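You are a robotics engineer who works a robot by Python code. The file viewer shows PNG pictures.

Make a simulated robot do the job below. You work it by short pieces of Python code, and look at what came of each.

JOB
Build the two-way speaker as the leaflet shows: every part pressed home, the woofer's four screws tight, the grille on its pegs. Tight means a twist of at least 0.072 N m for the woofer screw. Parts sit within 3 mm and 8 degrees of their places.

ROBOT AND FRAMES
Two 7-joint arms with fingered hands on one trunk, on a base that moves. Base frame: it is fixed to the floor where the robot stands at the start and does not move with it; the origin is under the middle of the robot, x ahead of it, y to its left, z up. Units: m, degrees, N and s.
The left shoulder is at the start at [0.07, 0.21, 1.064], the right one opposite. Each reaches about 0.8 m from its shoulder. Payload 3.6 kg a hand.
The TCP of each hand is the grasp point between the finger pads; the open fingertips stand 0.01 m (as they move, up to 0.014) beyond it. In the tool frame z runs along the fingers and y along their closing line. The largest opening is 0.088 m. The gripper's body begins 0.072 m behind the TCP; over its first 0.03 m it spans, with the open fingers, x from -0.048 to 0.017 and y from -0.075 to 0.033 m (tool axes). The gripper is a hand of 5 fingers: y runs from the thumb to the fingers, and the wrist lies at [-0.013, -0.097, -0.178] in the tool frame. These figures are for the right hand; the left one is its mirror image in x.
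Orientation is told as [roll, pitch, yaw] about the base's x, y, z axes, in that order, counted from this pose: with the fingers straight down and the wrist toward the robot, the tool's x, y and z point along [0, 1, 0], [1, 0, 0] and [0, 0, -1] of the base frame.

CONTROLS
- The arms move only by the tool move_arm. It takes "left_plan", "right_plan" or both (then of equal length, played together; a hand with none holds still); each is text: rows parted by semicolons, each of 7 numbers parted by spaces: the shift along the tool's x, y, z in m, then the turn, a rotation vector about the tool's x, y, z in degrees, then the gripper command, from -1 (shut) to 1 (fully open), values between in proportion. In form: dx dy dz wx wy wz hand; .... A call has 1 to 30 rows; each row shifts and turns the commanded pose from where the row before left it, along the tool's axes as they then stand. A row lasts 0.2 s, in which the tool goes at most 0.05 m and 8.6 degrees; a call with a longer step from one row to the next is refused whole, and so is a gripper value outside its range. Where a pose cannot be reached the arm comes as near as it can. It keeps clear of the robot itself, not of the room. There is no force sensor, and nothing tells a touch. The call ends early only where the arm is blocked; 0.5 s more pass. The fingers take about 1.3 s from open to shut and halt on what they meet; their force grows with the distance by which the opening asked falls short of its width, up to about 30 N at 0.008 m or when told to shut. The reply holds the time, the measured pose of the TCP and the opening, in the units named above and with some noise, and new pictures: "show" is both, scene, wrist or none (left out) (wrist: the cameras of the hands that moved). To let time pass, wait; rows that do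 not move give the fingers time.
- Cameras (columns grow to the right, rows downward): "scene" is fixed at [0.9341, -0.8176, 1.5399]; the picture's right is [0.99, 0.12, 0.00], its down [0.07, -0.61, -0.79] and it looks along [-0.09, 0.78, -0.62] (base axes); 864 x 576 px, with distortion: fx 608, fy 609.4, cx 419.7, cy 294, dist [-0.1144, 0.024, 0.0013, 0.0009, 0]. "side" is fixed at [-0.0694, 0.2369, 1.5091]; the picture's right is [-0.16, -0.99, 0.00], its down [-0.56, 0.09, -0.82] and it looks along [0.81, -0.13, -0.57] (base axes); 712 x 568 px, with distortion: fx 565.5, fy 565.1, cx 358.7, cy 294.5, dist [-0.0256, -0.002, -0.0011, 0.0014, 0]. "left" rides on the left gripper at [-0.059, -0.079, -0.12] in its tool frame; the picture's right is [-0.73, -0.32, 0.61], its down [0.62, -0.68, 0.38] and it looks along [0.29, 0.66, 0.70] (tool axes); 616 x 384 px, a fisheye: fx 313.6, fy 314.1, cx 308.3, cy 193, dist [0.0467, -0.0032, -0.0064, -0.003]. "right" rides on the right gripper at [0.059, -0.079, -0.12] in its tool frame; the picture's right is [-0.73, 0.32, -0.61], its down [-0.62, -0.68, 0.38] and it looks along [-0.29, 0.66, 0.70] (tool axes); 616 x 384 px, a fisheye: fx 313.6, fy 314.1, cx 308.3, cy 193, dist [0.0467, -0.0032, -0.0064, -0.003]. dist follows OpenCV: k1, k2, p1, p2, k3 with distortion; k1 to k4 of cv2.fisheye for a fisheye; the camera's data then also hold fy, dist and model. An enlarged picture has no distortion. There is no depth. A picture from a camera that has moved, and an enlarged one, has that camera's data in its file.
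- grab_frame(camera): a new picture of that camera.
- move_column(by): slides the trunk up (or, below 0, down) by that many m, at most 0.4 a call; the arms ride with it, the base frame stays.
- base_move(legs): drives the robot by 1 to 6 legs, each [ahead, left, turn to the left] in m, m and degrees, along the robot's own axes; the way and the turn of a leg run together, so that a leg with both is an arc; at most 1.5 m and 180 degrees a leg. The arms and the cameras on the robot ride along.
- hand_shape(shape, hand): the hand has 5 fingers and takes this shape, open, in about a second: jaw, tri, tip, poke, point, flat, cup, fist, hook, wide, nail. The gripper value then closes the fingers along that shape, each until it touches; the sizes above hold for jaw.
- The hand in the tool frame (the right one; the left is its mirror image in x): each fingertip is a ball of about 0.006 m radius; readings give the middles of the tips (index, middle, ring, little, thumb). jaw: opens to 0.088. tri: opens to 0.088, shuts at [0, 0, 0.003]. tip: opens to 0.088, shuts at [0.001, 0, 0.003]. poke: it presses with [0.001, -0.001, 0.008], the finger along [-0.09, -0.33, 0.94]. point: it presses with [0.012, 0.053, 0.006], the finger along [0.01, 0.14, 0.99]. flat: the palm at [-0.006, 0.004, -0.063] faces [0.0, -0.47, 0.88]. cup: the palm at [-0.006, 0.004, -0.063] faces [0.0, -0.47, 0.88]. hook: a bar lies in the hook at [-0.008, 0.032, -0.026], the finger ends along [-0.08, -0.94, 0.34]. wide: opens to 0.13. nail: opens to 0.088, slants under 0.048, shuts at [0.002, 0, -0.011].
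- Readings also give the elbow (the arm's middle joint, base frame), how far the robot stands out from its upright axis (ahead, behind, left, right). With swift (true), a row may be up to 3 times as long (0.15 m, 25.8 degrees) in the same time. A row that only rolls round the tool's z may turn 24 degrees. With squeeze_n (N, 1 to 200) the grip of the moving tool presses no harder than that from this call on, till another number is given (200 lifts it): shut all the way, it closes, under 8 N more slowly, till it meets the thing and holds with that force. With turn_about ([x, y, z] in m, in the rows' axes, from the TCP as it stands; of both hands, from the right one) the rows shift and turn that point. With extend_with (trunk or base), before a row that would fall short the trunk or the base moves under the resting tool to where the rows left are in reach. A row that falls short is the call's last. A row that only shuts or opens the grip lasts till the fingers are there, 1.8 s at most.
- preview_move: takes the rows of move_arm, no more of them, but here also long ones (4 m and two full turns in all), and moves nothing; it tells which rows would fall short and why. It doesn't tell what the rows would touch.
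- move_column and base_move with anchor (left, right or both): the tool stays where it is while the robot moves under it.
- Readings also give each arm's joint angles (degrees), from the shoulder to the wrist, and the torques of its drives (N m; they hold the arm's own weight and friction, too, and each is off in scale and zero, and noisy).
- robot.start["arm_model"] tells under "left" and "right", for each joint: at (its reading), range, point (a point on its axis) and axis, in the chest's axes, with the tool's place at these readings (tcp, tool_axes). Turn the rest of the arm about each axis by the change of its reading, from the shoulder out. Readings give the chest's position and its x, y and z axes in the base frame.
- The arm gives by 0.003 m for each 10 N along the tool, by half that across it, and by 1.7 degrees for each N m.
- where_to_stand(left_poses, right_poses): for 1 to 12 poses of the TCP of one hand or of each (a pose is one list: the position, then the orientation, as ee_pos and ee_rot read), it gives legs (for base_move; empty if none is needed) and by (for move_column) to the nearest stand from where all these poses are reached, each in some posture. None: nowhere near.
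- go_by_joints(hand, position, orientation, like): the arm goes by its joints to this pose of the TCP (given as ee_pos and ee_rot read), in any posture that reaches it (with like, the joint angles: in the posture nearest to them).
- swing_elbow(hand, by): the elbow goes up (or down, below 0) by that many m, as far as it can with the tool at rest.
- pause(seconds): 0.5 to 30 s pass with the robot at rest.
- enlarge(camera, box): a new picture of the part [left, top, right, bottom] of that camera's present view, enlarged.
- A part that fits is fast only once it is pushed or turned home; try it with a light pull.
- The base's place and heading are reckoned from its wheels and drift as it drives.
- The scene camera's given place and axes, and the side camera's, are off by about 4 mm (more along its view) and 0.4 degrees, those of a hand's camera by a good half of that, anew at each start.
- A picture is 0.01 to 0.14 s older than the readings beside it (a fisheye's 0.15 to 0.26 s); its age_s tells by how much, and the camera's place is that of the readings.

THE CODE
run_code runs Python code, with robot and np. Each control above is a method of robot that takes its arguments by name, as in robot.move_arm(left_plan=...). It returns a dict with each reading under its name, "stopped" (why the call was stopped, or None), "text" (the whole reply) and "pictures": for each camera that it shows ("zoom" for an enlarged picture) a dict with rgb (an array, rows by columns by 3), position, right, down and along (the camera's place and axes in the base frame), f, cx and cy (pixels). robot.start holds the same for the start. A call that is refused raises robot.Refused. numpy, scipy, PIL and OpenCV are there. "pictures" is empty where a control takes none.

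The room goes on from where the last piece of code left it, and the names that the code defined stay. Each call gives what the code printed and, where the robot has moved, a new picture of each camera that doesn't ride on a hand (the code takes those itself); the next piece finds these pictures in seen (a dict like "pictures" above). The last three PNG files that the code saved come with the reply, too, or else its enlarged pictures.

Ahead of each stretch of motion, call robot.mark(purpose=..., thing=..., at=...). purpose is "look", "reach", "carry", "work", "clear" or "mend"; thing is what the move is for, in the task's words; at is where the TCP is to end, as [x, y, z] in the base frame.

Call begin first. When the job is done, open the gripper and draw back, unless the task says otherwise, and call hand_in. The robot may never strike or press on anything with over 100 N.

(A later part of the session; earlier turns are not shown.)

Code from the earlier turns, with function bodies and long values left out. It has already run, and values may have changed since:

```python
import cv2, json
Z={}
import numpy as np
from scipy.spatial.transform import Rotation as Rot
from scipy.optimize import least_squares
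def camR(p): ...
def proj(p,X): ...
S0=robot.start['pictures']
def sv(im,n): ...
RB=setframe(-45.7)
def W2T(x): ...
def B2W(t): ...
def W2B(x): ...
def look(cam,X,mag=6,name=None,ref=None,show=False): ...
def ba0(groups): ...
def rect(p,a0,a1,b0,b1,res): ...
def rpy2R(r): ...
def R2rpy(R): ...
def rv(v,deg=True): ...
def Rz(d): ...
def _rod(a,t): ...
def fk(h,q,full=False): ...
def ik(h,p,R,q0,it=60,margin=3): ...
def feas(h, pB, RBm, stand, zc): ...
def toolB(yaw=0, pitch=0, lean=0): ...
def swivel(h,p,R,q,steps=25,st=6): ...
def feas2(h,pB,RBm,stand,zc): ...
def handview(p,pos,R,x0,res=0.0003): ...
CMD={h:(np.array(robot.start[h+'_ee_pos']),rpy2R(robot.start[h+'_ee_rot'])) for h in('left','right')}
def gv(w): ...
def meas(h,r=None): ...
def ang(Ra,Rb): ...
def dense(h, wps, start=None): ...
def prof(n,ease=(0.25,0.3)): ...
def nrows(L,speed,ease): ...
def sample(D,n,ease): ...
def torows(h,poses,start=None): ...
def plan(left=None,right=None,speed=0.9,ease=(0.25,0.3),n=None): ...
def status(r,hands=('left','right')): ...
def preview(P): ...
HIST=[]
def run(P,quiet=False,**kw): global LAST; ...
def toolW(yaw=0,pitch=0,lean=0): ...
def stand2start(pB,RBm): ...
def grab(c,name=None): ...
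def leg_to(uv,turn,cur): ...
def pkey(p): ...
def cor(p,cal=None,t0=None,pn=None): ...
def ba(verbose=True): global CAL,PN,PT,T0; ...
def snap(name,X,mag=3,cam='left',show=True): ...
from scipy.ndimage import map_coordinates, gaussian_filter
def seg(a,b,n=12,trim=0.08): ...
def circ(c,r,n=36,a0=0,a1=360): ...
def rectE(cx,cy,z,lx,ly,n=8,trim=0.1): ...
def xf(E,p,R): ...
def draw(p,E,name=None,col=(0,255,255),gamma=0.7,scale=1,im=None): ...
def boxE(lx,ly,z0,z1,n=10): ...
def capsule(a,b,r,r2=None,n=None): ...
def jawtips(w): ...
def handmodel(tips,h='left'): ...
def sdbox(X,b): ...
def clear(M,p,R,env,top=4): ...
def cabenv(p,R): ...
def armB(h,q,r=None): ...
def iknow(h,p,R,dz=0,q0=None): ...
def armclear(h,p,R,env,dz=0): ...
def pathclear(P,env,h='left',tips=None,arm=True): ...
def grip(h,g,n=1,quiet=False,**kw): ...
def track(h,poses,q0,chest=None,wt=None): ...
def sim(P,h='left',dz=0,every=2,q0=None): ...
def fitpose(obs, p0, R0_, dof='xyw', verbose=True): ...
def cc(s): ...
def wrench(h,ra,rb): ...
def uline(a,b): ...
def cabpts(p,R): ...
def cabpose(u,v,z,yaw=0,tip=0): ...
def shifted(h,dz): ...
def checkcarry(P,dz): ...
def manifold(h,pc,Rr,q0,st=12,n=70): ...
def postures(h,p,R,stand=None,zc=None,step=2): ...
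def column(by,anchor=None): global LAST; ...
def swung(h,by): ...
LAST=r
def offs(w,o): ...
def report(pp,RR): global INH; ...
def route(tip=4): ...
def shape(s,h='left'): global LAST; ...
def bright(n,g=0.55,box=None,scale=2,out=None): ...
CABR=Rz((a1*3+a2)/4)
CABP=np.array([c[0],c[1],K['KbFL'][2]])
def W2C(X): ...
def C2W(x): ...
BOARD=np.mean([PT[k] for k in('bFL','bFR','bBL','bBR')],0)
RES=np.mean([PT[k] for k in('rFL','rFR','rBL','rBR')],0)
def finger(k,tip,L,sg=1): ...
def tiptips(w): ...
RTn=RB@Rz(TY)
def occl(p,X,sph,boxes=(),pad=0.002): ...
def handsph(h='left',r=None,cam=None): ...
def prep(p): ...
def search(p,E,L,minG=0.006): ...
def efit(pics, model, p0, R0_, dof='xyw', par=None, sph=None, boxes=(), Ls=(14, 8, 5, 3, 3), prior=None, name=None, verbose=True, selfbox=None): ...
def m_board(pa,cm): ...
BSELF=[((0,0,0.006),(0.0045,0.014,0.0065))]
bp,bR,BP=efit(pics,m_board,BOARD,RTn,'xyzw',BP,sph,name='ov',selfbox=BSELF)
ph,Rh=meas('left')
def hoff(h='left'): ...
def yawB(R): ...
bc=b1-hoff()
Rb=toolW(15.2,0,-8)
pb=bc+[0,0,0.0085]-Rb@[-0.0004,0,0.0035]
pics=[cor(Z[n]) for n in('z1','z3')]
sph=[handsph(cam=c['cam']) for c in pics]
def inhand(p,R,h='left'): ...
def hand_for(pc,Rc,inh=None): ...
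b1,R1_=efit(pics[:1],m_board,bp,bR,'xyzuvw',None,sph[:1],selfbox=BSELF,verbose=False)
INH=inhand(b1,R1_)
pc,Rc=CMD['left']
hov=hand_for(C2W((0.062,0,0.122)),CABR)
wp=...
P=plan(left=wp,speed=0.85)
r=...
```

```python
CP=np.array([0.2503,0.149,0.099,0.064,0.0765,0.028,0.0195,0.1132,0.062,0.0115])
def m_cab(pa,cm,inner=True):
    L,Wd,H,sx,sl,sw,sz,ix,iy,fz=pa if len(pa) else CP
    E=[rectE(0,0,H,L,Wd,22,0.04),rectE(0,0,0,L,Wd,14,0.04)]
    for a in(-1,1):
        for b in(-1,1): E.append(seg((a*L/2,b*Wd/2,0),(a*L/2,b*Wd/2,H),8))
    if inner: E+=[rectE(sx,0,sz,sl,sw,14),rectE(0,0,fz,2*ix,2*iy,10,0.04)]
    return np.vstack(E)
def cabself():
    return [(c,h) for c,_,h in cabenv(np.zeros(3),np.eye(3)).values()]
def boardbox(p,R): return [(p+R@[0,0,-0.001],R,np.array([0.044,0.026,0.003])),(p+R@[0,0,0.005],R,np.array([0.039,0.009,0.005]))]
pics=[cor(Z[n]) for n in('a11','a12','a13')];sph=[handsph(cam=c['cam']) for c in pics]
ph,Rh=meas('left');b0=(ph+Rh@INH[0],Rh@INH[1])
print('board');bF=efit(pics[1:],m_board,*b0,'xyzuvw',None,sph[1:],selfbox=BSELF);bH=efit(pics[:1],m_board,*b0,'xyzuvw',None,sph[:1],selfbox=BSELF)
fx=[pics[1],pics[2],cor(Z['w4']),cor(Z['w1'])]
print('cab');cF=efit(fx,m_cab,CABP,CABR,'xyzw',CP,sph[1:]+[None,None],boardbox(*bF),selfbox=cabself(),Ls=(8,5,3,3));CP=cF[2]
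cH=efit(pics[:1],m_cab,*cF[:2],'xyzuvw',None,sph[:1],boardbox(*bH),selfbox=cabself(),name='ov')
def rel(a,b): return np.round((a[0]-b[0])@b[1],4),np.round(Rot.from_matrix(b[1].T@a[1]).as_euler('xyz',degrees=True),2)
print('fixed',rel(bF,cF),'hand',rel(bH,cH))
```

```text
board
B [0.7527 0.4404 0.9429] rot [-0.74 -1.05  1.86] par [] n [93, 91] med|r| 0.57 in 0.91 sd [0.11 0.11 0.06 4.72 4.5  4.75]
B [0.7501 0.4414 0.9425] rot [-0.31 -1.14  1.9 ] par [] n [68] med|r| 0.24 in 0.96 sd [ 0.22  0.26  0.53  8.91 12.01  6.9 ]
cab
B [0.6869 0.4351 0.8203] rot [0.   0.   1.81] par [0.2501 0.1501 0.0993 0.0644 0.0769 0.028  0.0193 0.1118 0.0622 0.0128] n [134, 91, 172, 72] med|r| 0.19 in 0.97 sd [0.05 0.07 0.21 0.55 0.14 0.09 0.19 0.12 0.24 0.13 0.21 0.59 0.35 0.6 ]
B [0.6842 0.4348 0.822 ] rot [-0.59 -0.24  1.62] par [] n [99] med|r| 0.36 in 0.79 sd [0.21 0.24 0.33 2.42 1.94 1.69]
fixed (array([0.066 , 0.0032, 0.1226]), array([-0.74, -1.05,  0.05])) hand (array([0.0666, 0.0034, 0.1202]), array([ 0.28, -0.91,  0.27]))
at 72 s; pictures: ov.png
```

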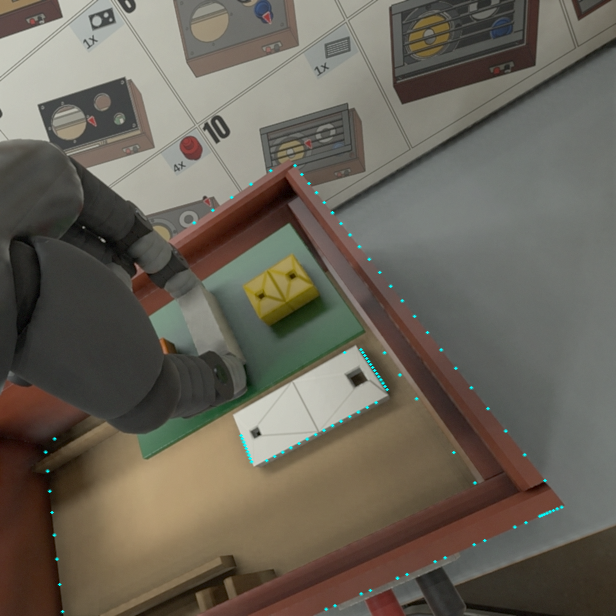

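```python
CABP,CABR=cF[:2];CL,CW,CH=0.2501,0.150,0.0993
def relT(a,b): return (a[0]-b[0])@b[1],b[1].T@a[1]
def avgT(*Ts,w=None):
    w=np.ones(len(Ts)) if w is None else np.array(w,float)
    return np.average([t[0] for t in Ts],0,w),Rot.from_matrix([t[1] for t in Ts]).mean(w).as_matrix()
def goal(cur,tp,tR=np.eye(3),h='left',frame=None):
    # cur: part's pose in the cabinet frame now; returns the hand command that brings it to (tp,tR)
    fp,fR=frame or (CABP,CABR);p0=fp+fR@cur[0];Ra=fR@cur[1];p1=fp+fR@np.array(tp,float);D=fR@tR@Ra.T
    pc,Rc=CMD[h];pm=meas(h)[0]
    return pc+(p1+D@(pm-p0))-pm,D@Rc
cur=avgT(relT(bF,cF),relT(bH,cH))
g1=goal(cur,(0.0638,0,0.10));g2=goal(cur,(0.0642,0,0.036))
P=plan(left=[g1,g2],speed=0.35);print(pathclear(P,cabenv(CABP,CABR),tips=LAST['left_fingertips']))
r=run(P)
snap('b11',C2W((0.064,0,0.03)),2.4);snap('b12',C2W((0.064,0,0.04)),6,'side')
pics=[cor(Z[n]) for n in('b11','b12')];sph=[handsph(cam=c['cam']) for c in pics]
b0=(C2W((0.0642,0,0.036)),CABR);CE=list(cabenv(CABP,CABR).values())
bF=efit(pics[1:],m_board,*b0,'xyw',None,sph[1:],CE,selfbox=BSELF);bH=efit(pics[:1],m_board,*b0,'xyzuvw',None,sph[:1],CE,selfbox=BSELF)
cF=efit(pics[1:],m_cab,CABP,CABR,'xyw',None,sph[1:],boardbox(*bF),selfbox=cabself(),Ls=(8,5,3,3))
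cH=efit(pics[:1],m_cab,CABP,CABR,'xyz',None,sph[:1],boardbox(*bH),selfbox=cabself(),name='ov')
print('fixed',rel(bF,cF),'hand',rel(bH,cH))
```

```text
((14.4, 'thumb', 'front'), 6)
left B [0.7468 0.4382 0.8683] err mm [-0.9  2.4 -0.4] rot err [ 0.06 -0.13  0.41] w 0.019 q [-12.6, 8.0, -32.3, 104.0, -30.7, -65.8, 68.8] elbow [0.47 0.18 1.08]
t 74.3 chest z 1.3803 stopped None
B [0.7512 0.4378 0.8563] rot [0.   0.   2.44] par [] n [90] med|r| 0.45 in 0.92 sd [0.15 0.14 3.04]
B [0.7494 0.4367 0.8578] rot [0.42 5.27 6.09] par [] n [64] med|r| 0.58 in 0.73 sd [ 0.24  0.34  0.65  9.3  10.6   7.42]
B [0.6867 0.4354 0.8203] rot [0.   0.   1.81] par [] n [100] med|r| 0.22 in 0.86 sd [0.09 0.09 0.69]
B [0.6868 0.435  0.8143] rot [0.   0.   1.81] par [] n [17] med|r| 0.08 in 1.00 sd [0.11 0.08 0.51]
fixed (array([0.0645, 0.0004, 0.036 ]), array([0.  , 0.  , 0.63])) hand (array([ 0.0626, -0.0003,  0.0435]), array([0.42, 5.27, 4.28]))
at 74 s; pictures: scene, side, b11.png, b12.png, ov.png
```

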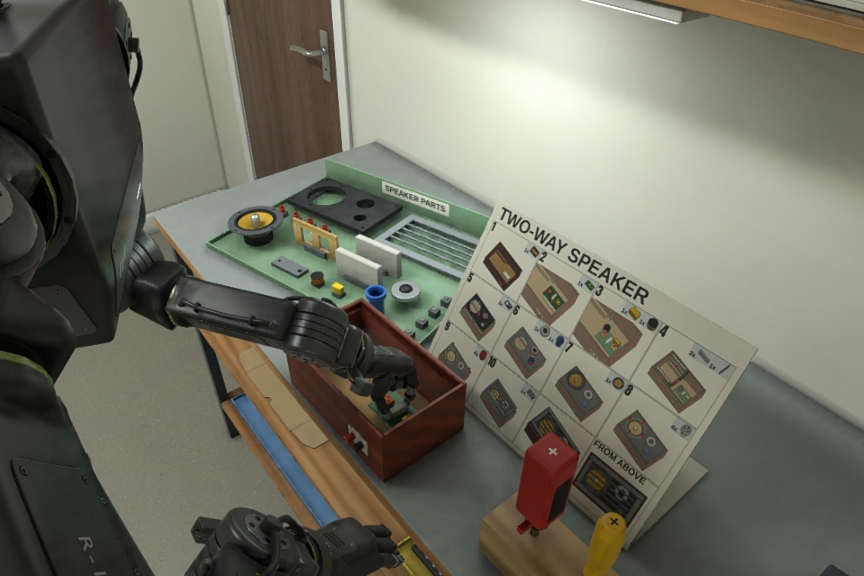

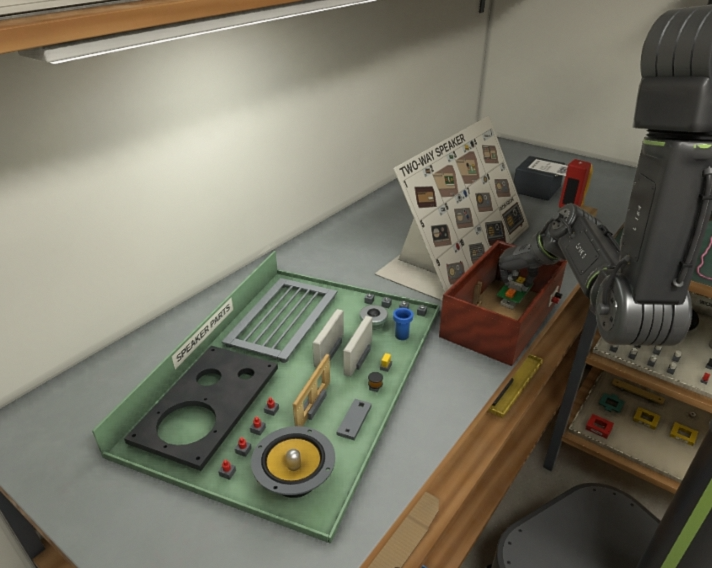

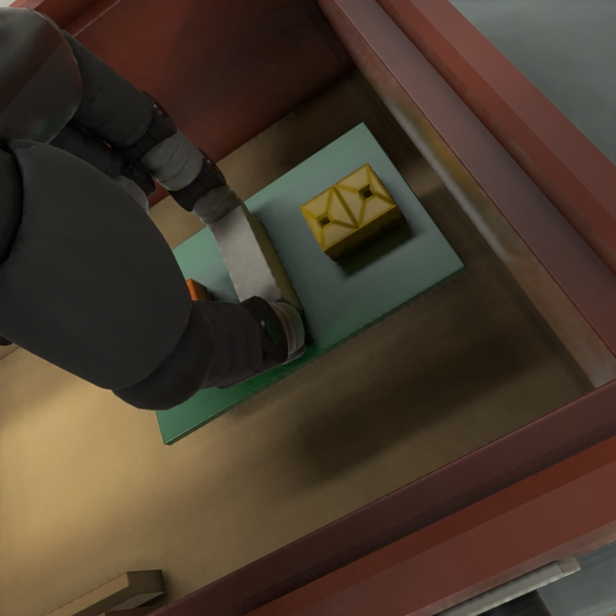

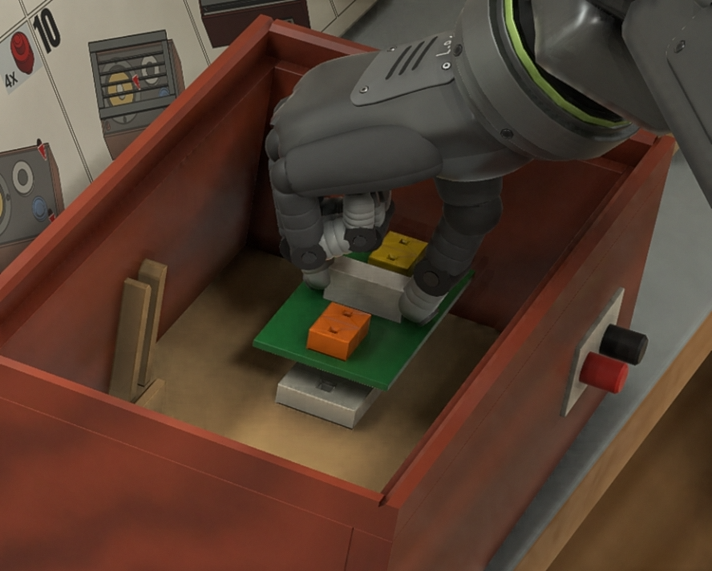

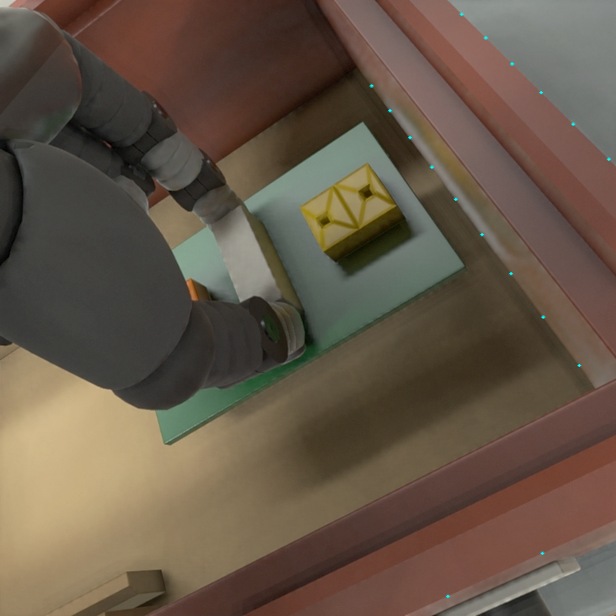

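```python
def held(inh=None,h='left'):
    ph,Rh=meas(h);a,b=inh or INH;return ph+Rh@a,Rh@b
INH=inhand(*efit([cor(Z['a11'])],m_board,*((lambda p,R:(p+R@INH[0],R@INH[1]))(*meas('left',HIST[-2]))),'xyzuvw',None,[handsph('left',HIST[-2],'left')],selfbox=BSELF,verbose=False)) if 0 else INH
bH=efit(pics[:1],m_board,*held(),'xyzuvw',None,sph[:1],CE,selfbox=BSELF,Ls=(8,5,3,3));INH=inhand(*bH)
print(rel(bH,(CABP,CABR)))
cur=relT(bF,cF)
g=goal(cur,(0.0642,0,0.0215))
robot.mark(purpose='work',thing='crossover board',at=list(g[0]))
tq0=LAST
P=plan(left=[(g[0]-[0,0,0.005],g[1])],n=7,ease=(0.2,0.4));r=run(P);print(r['left_fingertips'],wrench('left',tq0,r))
snap('c11',C2W((0.064,0,0.03)),2.4);snap('c12',C2W((0.064,0,0.04)),6,'side')
pics=[cor(Z[n]) for n in('c11','c12')];sph=[handsph(cam=c['cam']) for c in pics]
b0=(C2W((0.0642,0,0.0215)),CABR)
bF=efit(pics[1:],m_board,*b0,'yzvw',None,sph[1:],CE,selfbox=BSELF);print(rel(bF,(CABP,CABR)))
bH=efit(pics[:1],m_board,*held(),'xyzuvw',None,sph[:1],CE,selfbox=BSELF);print(rel(bH,(CABP,CABR)),inhand(*bH)[0],INH[0])
```

```text
B [0.7478 0.4372 0.8571] rot [-0.23 -0.13  2.39] par [] n [70] med|r| 0.18 in 0.87 sd [0.15 0.19 0.38 7.17 8.49 4.99]
(array([0.0609, 0.0001, 0.0368]), array([-0.23, -0.13,  0.57]))
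left B [0.7488 0.4378 0.8577] err mm [1.4 2.3 8.5] rot err [ 0.37 -0.32  0.03] w 0.0189 q [-8.6, 13.3, -38.5, 101.4, -28.3, -66.3, 75.7] elbow [0.46 0.21 1.08]
t 76.2 chest z 1.3809 stopped None
[[-0.0008, 0.014, 0.0027], [0.0072, -0.0015, -0.0504], [0.021, -0.0044, -0.0551], [0.0312, -0.0053, -0.0587], [-0.0009, -0.0206, 0.0013]] (array([ -2.2324,   0.5252, -21.1801]), array([-0.1459, -0.1661, -0.1958]))
B [0.7497 0.4385 0.8437] rot [ 0.06 -0.06  1.27] par [] n [85] med|r| 0.46 in 0.74 sd [0.11 0.13 4.4  3.65]
(array([0.0628, 0.0014, 0.0234]), array([ 0.06, -0.06, -0.54]))
B [0.7491 0.4372 0.8443] rot [0.4  0.89 1.34] par [] n [70] med|r| 0.16 in 0.91 sd [0.14 0.17 0.33 6.8  7.62 4.69]
(array([0.0622, 0.0001, 0.024 ]), array([ 0.4 ,  0.89, -0.47])) [ 0.0015 -0.0007  0.0133] [ 0.0005 -0.0011  0.0112]
at 76 s; pictures: scene, side, c11.png, c12.png
```

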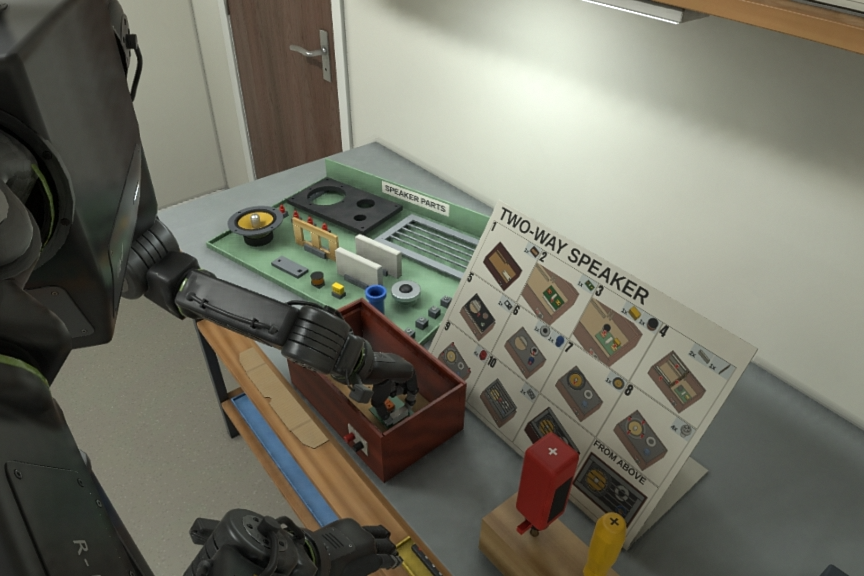

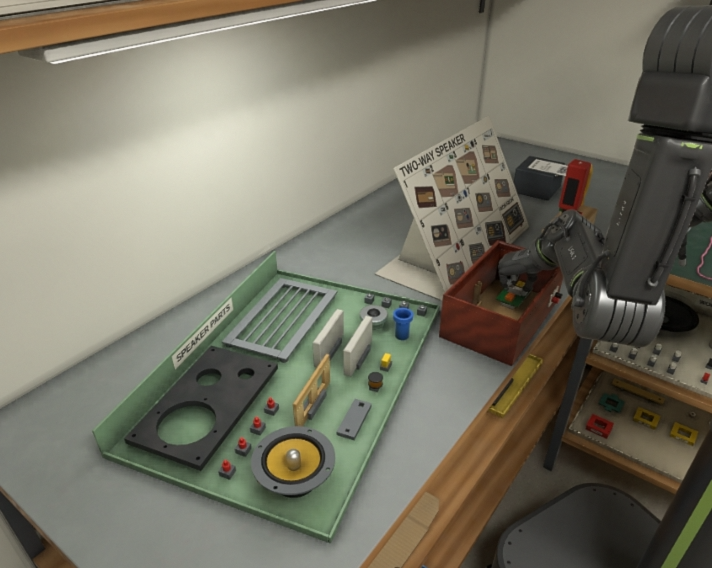

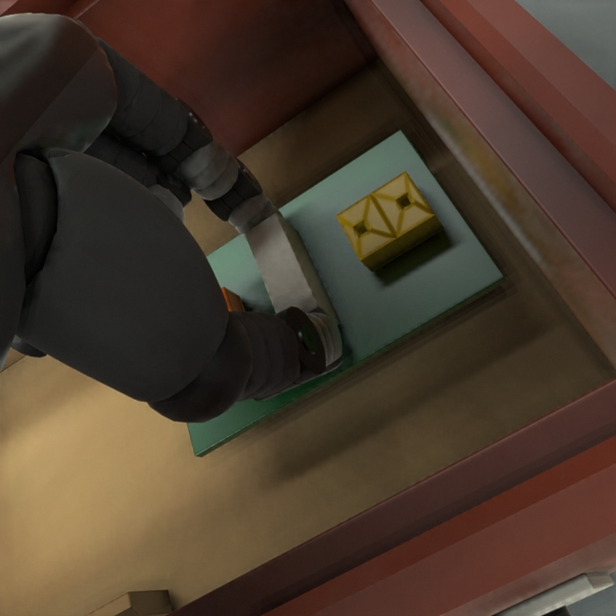

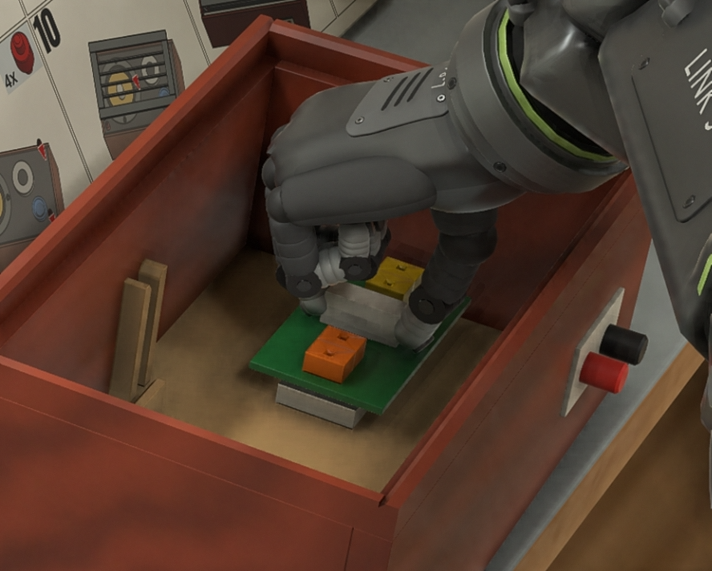

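```python
def boxzoom(cam,box,name):
    p=robot.enlarge(camera=cam,box=box)['pictures']['zoom'];p['cam']=cam;p['st']=1;Z[name]=p;return p
a=Z['b11_full']['rgb'][110:300,230:450];b=Z['c11_full']['rgb'][110:300,230:450]
im=np.hstack([a,b]);im=cv2.resize(im,None,fx=3,fy=3,interpolation=cv2.INTER_CUBIC);sv(np.clip(255*(im/255.)**0.55,0,255).astype(np.uint8),'cmp.png')
snap('c13',C2W((0.064,-0.02,0.09)),6,'scene',show=False);bright('c13',0.6,scale=1)
print(clear(handmodel(LAST['left_fingertips']),*meas('left'),cabenv(CABP,CABR),5));print(LAST['text'])
```

```text
[(16.1, 'thumb', 'front'), (16.9, 'index', 'floor'), (17.7, 'thumb', 'floor'), (19.1, 'middle', 'back'), (21.5, 'ring', 'back')]
time_s: 76.2
left_ee_pos: [0.8363, -0.2301, 0.8577]
left_ee_rot: [-7.8, -0.2, 46.2]
left_width: 0.0189
left_shape: tip
left_fingertips: [[-0.0008, 0.014, 0.0027], [0.0072, -0.0015, -0.0504], [0.021, -0.0044, -0.0551], [0.0312, -0.0053, -0.0587], [-0.0009, -0.0206, 0.0013]]
left_joint angles: [-8.6, 13.3, -38.5, 101.4, -28.3, -66.3, 75.7]
left_joint torques: [-3.61, 2.16, -1.88, -2.54, 1.16, -1.28, -0.38]
left_elbow: [0.4678, -0.1815, 1.079]
right_ee_pos: [0.8163, -0.5193, 0.9192]
right_ee_rot: [0.3, -0.1, 54.1]
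right_width: 0.0875
right_shape: jaw
right_fingertips: [[0.0053, 0.0487, 0.0022], [-0.0094, 0.0497, 0.0029], [-0.0223, 0.0501, 0.0], [-0.0356, 0.0481, -0.0163], [0.0001, -0.0495, 0.0005]]
right_joint angles: [49.2, 64.2, -122.5, 130.3, -22.2, -48.2, 86.8]
right_joint torques: [5.32, 4.79, 2.99, 3.77, -0.32, 0.08, -0.02]
right_elbow: [0.8552, -0.824, 1.2643]
left joints allow a turn about the tool's z of: [360.0, -30.0]
trunk travel left (down, up): [-0.917, 0.023]
robot x, y, heading: [0.52, -0.4457, 21.0]
stands out: [0.41, 0.267, 0.33, 0.549]
chest position: [0.5198, -0.4481, 1.3809]
chest axes: [[0.933, 0.3599, 0.0004], [-0.3599, 0.933, 0.0015], [0.0002, -0.0016, 1.0]]
at 76 s; pictures: cmp.png, c13_b.png
```

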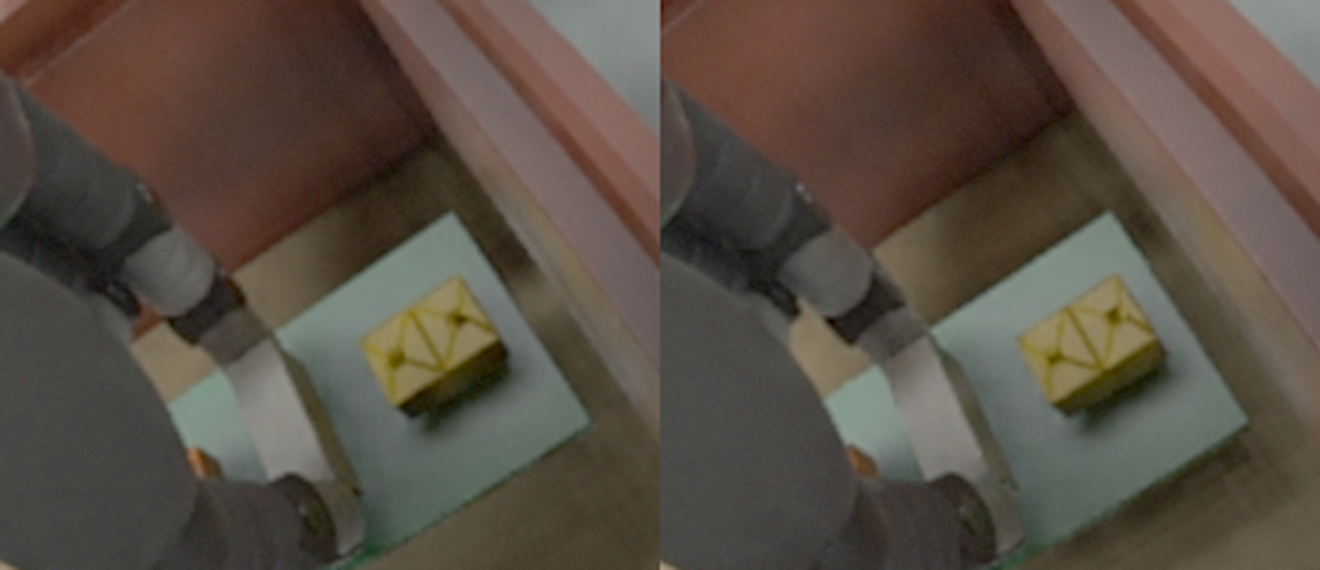

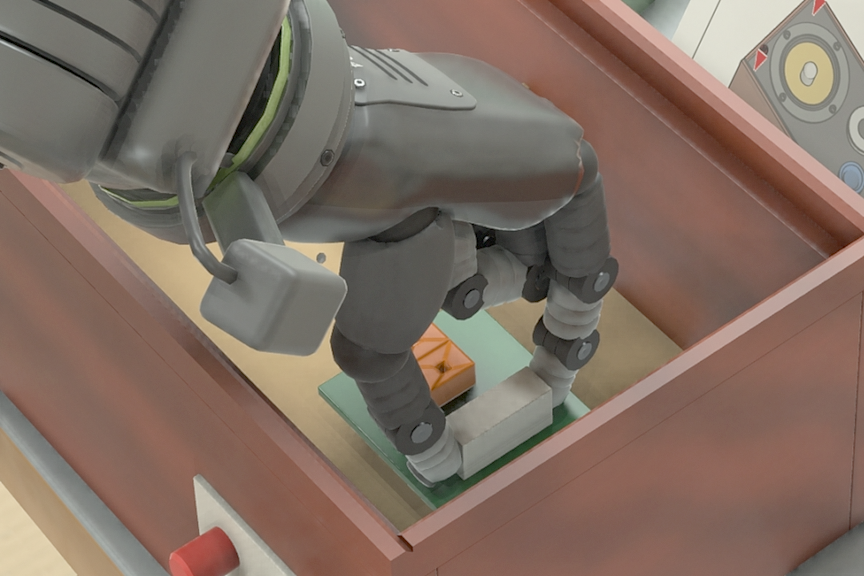

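```python
for n,r in[('S0left',robot.start),('y1',HIST[-5]),('z1',HIST[-4]),('a11',HIST[-3]),('b11',HIST[-2]),('c11',HIST[-1])]:
    p,R=meas('left',r);c=Z[n];print(n,R.T@(c['position']-p),Rot.from_matrix(R.T@camR(c)).as_euler('xyz',degrees=True))
    # FK check
    pf,Rf=fk('left',r['left_joint angles']);A=np.array(r['chest axes']).T;print('    fk-meas',W2B(A@pf+r['chest position']-p))
```

```text
S0left [-0.0604 -0.0805 -0.1199] [  29.0148  -37.3291 -156.0695]
    fk-meas [-0.0023 -0.0019  0.0013]
y1 [-0.0586 -0.0783 -0.1204] [  28.7441  -37.3352 -155.8923]
    fk-meas [-0.0003 -0.0009  0.002 ]
z1 [-0.0578 -0.0801 -0.1208] [  28.6743  -37.2986 -155.9854]
    fk-meas [-0.0001 -0.002   0.0008]
a11 [-0.0576 -0.0794 -0.1212] [  28.8083  -37.1936 -156.0265]
    fk-meas [ 0.0003 -0.0014  0.0005]
b11 [-0.0586 -0.0801 -0.1211] [  28.9446  -37.5112 -156.1254]
    fk-meas [ 0.0005 -0.0021  0.0007]
c11 [-0.0582 -0.0797 -0.1179] [  28.7688  -37.6348 -156.036 ]
    fk-meas [-0.0002 -0.001   0.0002]
at 76 s; pictures: none, as the robot has not moved
```

```python
MOUNT={'left':[],'right':[]}
def addmount(h,r,c):
    p=np.array(r[h+'_ee_pos']);R=rpy2R(r[h+'_ee_rot']);MOUNT[h].append((R.T@(c['position']-p),R.T@camR(c)))
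for n,r in[('S0left',robot.start),('y1',HIST[-5]),('z1',HIST[-4]),('a11',HIST[-3]),('b11',HIST[-2]),('c11',HIST[-1])]: addmount('left',r,Z[n])
addmount('right',robot.start,S0['right'])
MIR=np.diag([-1,1,1.])
def mount(h):
    o='right' if h=='left' else 'left'
    L=MOUNT[h]+[(MIR@p,MIR@R@MIR) for p,R in MOUNT[o]]
    return avgT(*L)
_meas=meas
def fuse(h,r=None):
    r=r or LAST
    if h+'_f' not in r:
        c=robot.grab_frame(camera=h)['pictures'][h];addmount(h,r,c);mp,mR=mount(h)
        R2=camR(c)@mR.T;p2=c['position']-R2@mp
        r[h+'_f']=avgT(_meas(h,r),(p2,R2))
    return r[h+'_f']
def meas(h,r=None):
    r=r or LAST
    if r is LAST: return fuse(h)
    return r.get(h+'_f') or _meas(h,r)
MFIX={}
def snap(name,X,mag=3,cam='left',show=True):
    ref=None
    if cam in('left','right'):
        ph,Rh=meas(cam);ref=grab(cam);mp,mR=MFIX.get(cam) or mount(cam)
    p=look(cam,X,mag,name,ref=ref,show=show);p['st']=1
    if ref is not None:
        for q in(p,ref):
            q['position']=ph+Rh@mp;q['right'],q['down'],q['along']=(Rh@mR).T;q['st']=1
        Z[name+'_full']=ref
    p['sph']=np.vstack([handsph(h,cam=cam) for h in('left','right')]);p['hand']={h:meas(h) for h in('left','right')}
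    return cor(p)
def fit(pics,model,p,R,dof='xyw',**kw): return efit(pics,model,p,R,dof,sph=[c.get('sph') for c in pics],**kw)
pm=meas('left')[0];pc,Rc=CMD['left']
s0=snap('d10',C2W((0.064,0,0.04)),6,'side',show=False);z0=fit([s0],m_board,C2W((0.064,0,0.0226)),CABR,'yzw',boxes=CE,selfbox=BSELF)
r=run(plan(left=[(np.array([pc[0],pc[1],pm[2]+0.0022]),Rc)],n=3));print(wrench('left',tq0,r))
s1=snap('d11',C2W((0.064,0,0.04)),6,'side');z1=fit([s1],m_board,C2W((0.064,0,0.0226)),CABR,'yzw',boxes=CE,selfbox=BSELF)
print('board rose',z1[0]-z0[0],'hand rose',meas('left')[0]-pm);fit([s1],m_cab,CABP,CABR,'yzw',boxes=boardbox(*z1),selfbox=cabself(),Ls=(5,3,3))
```

```text
B [0.7495 0.4385 0.8438] rot [0.   0.   1.29] par [] n [81] med|r| 0.45 in 0.77 sd [0.11 0.1  3.53]
left B [0.7481 0.4381 0.8579] err mm [ 0.8  2.6 -1.1] rot err [ 0.05  0.07 -0.1 ] w 0.0186 q [-8.7, 13.3, -38.4, 102.0, -28.1, -67.0, 75.1] elbow [0.46 0.21 1.08]
t 77.2 chest z 1.3804 stopped None
(array([-3.6533, -1.3337,  0.1718]), array([-0.032 , -0.2091,  0.3487]))
B [0.7494 0.4386 0.8438] rot [0.   0.   1.42] par [] n [86] med|r| 0.34 in 0.76 sd [0.1  0.09 3.39]
board rose [ 0.      0.0002 -0.    ] hand rose [-0.      0.0004  0.0011]
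B [0.6867 0.4354 0.8204] rot [0.  0.  1.8] par [] n [78] med|r| 0.19 in 0.90 sd [0.07 0.08 0.78]
at 77 s; pictures: scene, side, d11.png
```

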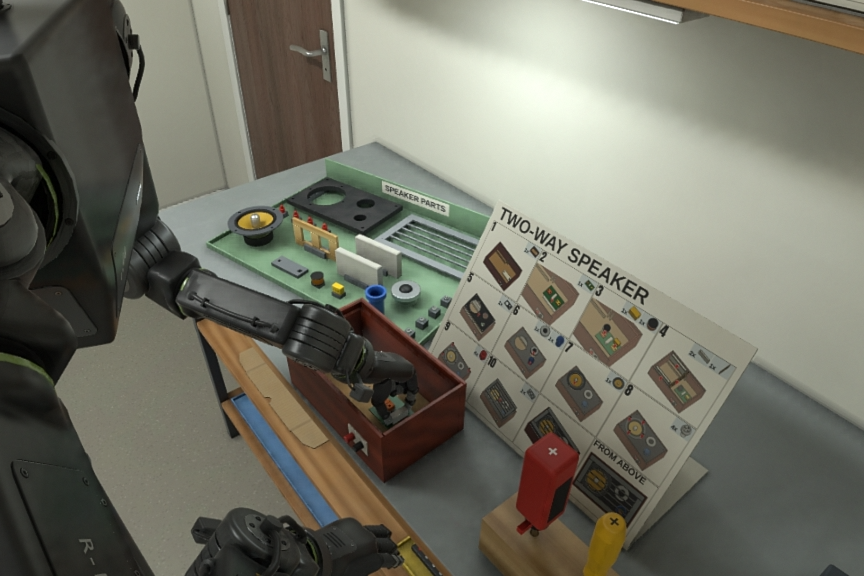

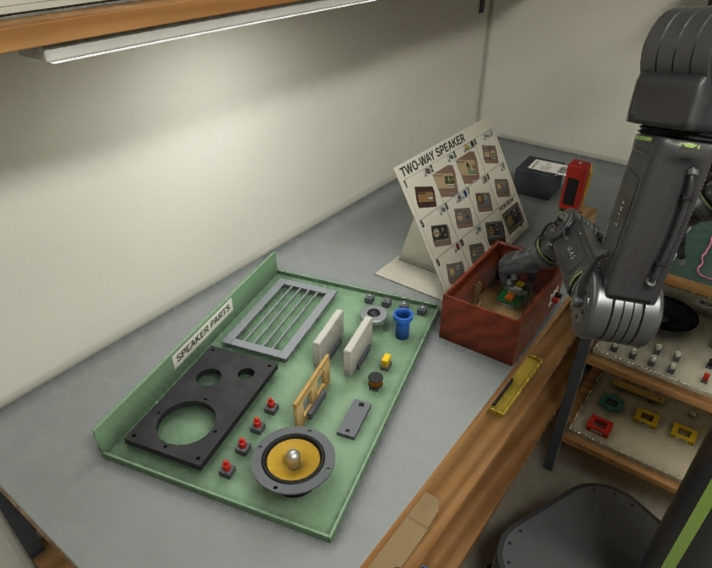

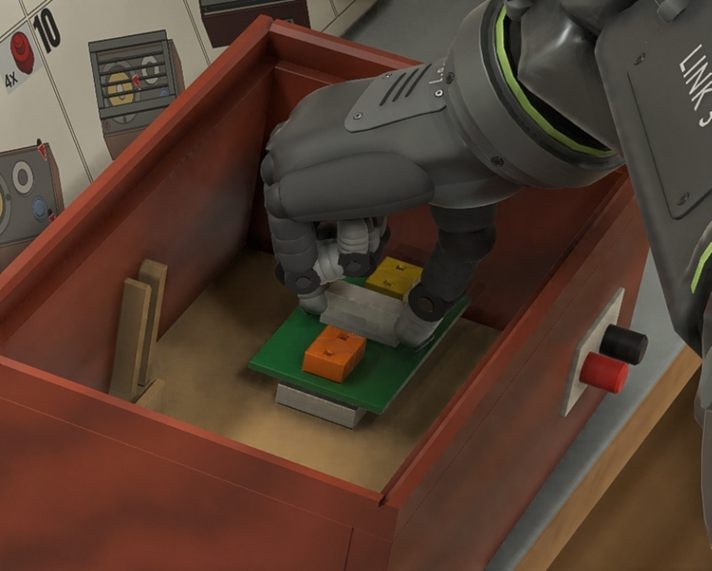

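```python
pc,Rc=CMD['left'];t1=LAST
r=run(plan(left=[(pc+[0,0,0.002],Rc)],n=2));print(wrench('left',t1,r))
s2=snap('d12',C2W((0.064,0,0.04)),6,'side',show=False);z2=fit([s2],m_board,*z1,'yzw',boxes=CE,selfbox=BSELF,Ls=(8,5,3,3),name='ov')
print('board rose',z2[0]-z1[0],'hand',meas('left')[0]-pm);fit([s2],m_cab,CABP,CABR,'yzv',boxes=boardbox(*z1),selfbox=cabself(),Ls=(5,3,3))
```

```text
left B [0.7481 0.4384 0.8588] err mm [ 0.7  3.  -2.2] rot err [-0.01  0.19 -0.06] w 0.0185 q [-8.9, 13.4, -38.4, 102.3, -28.1, -67.1, 75.0] elbow [0.46 0.21 1.08]
t 77.9 chest z 1.3806 stopped None
(array([-1.2119, -0.2481,  4.6332]), array([ 0.0509, -0.0325, -0.1902]))
B [0.7494 0.4386 0.8437] rot [0.   0.   1.44] par [] n [85] med|r| 0.25 in 0.74 sd [0.09 0.09 3.25]
board rose [ 0.      0.0001 -0.0001] hand [0.0002 0.0007 0.002 ]
B [0.6866 0.4354 0.8204] rot [ 0.08 -0.08  1.81] par [] n [79] med|r| 0.22 in 0.94 sd [0.08 0.13 0.85]
at 78 s; pictures: scene, side, ov.png
```

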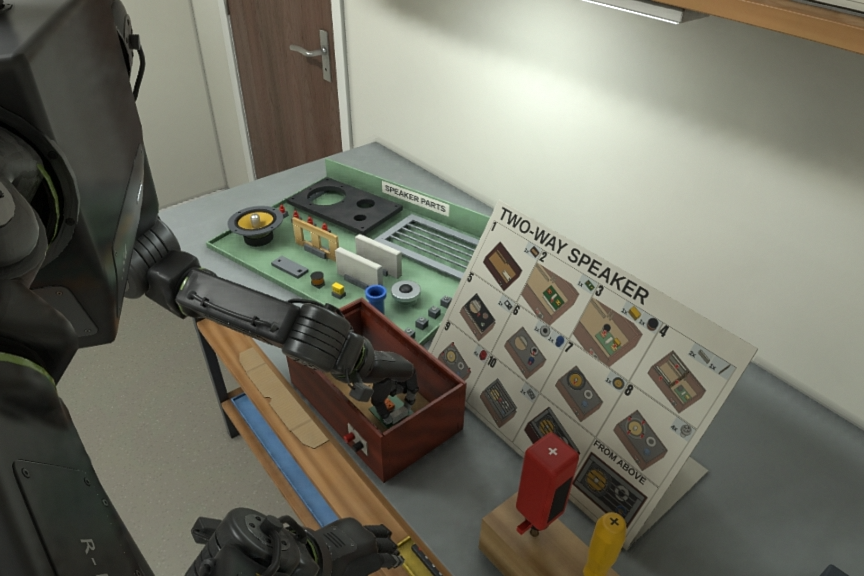

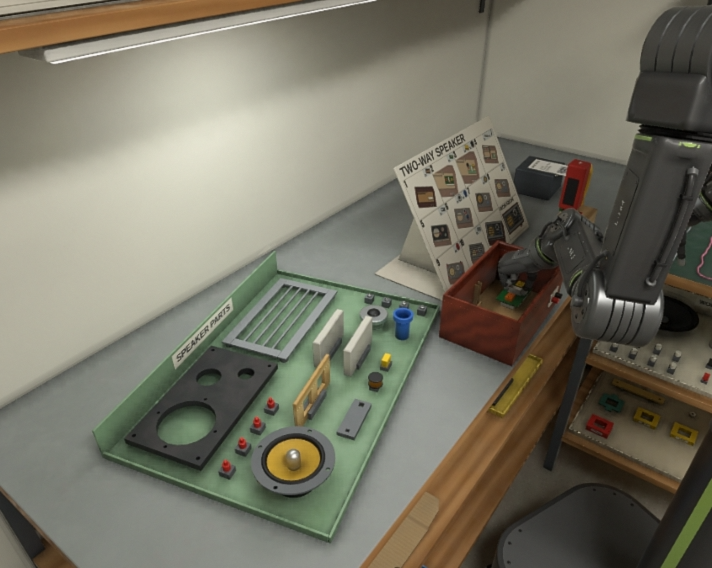

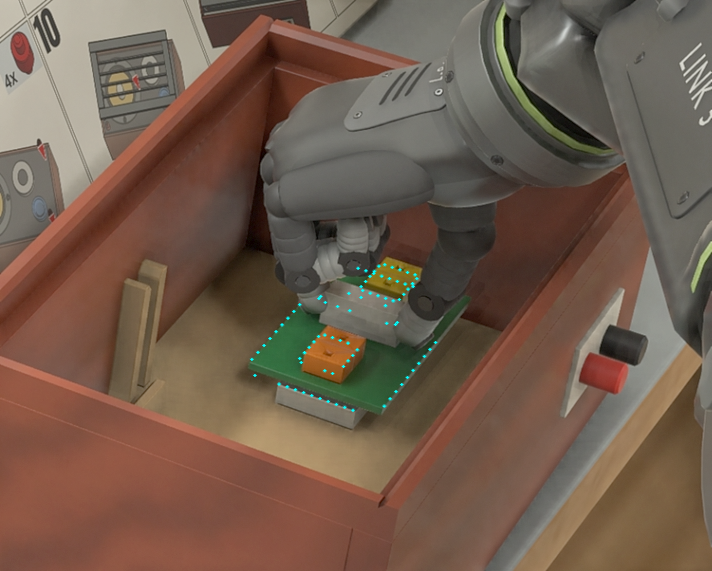

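```python
def score(pics,model,p,R,boxes=(),selfbox=None,par=()):
    tot=0;n=0
    for c in pics:
        E=xf(model(par,(c['position']-p)@R),p,R);tg,nn,ok=search(c,E,2)
        vis=~occl(c,E[:,:3],c.get('sph'),list(boxes)+[(p+R@np.array(a),R,np.array(b)) for a,b in(selfbox or [])])
        d=np.abs(((proj(c,E[:,:3])-tg)*nn).sum(1));tot+=(ok&vis&(d<0.9)).sum();n+=vis.sum()
    return tot/max(n,1)
def mfit(pics,model,p,R,dof,offs,name=None,**kw):
    res=[]
    for o in offs:
        try: f=fit(pics,model,p+np.array(o),R,dof,verbose=False,**kw)
        except Exception as e: continue
        res.append((score(pics,model,f[0],f[1],kw.get('boxes',()),kw.get('selfbox'),f[2] if len(f)>2 else ()),f))
    res.sort(key=lambda x:-x[0]);print('scores',np.round([r[0] for r in res],2),end=' ')
    f=res[0][1];kw=dict(kw,Ls=(3,3))
    if len(f)>2: kw['par']=f[2]
    return fit(pics,model,f[0],f[1],dof,name=name,**kw)
zo=[(0,0,z) for z in(-0.003,0,0.002,0.004,0.006,0.009)]
pb12=cor(Z['b12']);pb12['sph']=handsph('left',HIST[-4],'side')
for c,z in((pb12,0.036),(s0,0.0226),(s1,0.0226),(s2,0.0226)):
    f=mfit([c],m_board,C2W((0.064,0,z)),CABR,'yzw',zo,boxes=CE,selfbox=BSELF,name='ov');print(rel(f,(CABP,CABR)))
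bright('d12',0.6,box=(230,240,480,440),scale=4)
```

```text
scores [0.86 0.86 0.85 0.65 0.46 0.37] B [0.7505 0.4376 0.8568] rot [0.   0.   2.45] par [] n [90] med|r| 0.43 in 0.96 sd [0.1  0.1  3.01]
(array([0.0636, 0.0004, 0.0365]), array([0.  , 0.  , 0.64]))
scores [0.78 0.77 0.77 0.63 0.52 0.51] B [0.7509 0.4371 0.8469] rot [0.   0.   1.29] par [] n [89] med|r| 0.25 in 0.84 sd [0.1  0.08 3.23]
(array([ 0.064 , -0.    ,  0.0266]), array([ 0.  ,  0.  , -0.53]))
scores [0.74 0.74 0.74 0.62 0.62 0.56] B [0.7508 0.4372 0.8469] rot [0.   0.   1.39] par [] n [89] med|r| 0.24 in 0.89 sd [0.09 0.08 3.16]
(array([0.0639, 0.0001, 0.0266]), array([ 0.  ,  0.  , -0.42]))
scores [0.81 0.81 0.81 0.63 0.59 0.57] B [0.7507 0.4373 0.8468] rot [0.   0.   1.45] par [] n [90] med|r| 0.29 in 0.91 sd [0.1  0.08 3.25]
(array([0.0638, 0.0002, 0.0265]), array([ 0.  ,  0.  , -0.37]))
at 78 s; pictures: ov.png, d12_b.png
```

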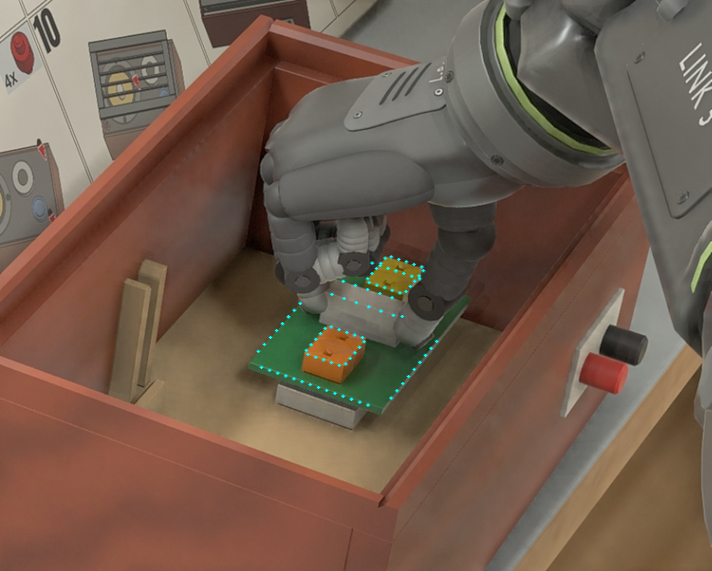

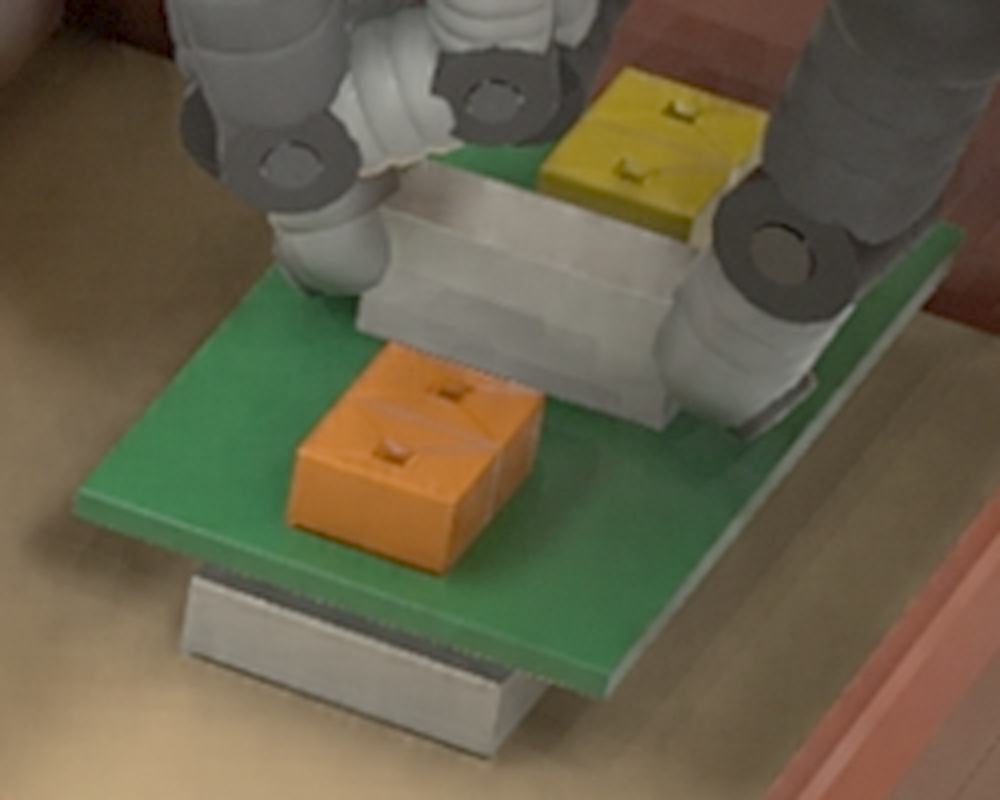

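```python
h1=snap('e11',BOARD,6,'side',show=False);h2=snap('e12',BOARD,6,'scene',show=False)
def m_box(pa,cm):
    lx,ly,hz=pa;E=[rectE(0,0,0,lx,ly,10)]
    sx=np.sign(cm[0]);sy=np.sign(cm[1])
    E+=[seg((sx*lx/2,-ly/2,-hz),(sx*lx/2,ly/2,-hz),8),seg((-lx/2,sy*ly/2,-hz),(lx/2,sy*ly/2,-hz),8)]
    return np.vstack(E)
f=mfit([h1,h2],m_box,BOARD-[0,0,0.005],RTn,'xyzw',[(0,0,z) for z in(-0.003,0,0.002)],par=[0.077,0.028,0.007],name='ov')
p=cor(Z['leaf2']);im=rect(p,0.205,0.314,0.175,0.27,0.0001);sv(np.clip(im*1.45,0,255).astype(np.uint8),'leaf3.png')
```

```text
scores [1.   1.   0.76] B [0.2864 0.5057 0.8314] rot [ 0.    0.   15.16] par [0.0781 0.03   0.0079] n [56, 56] med|r| 0.16 in 1.00 sd [0.06 0.06 0.07 2.65 0.13 0.12 0.13]
at 78 s; pictures: ov.png, leaf3.png
```

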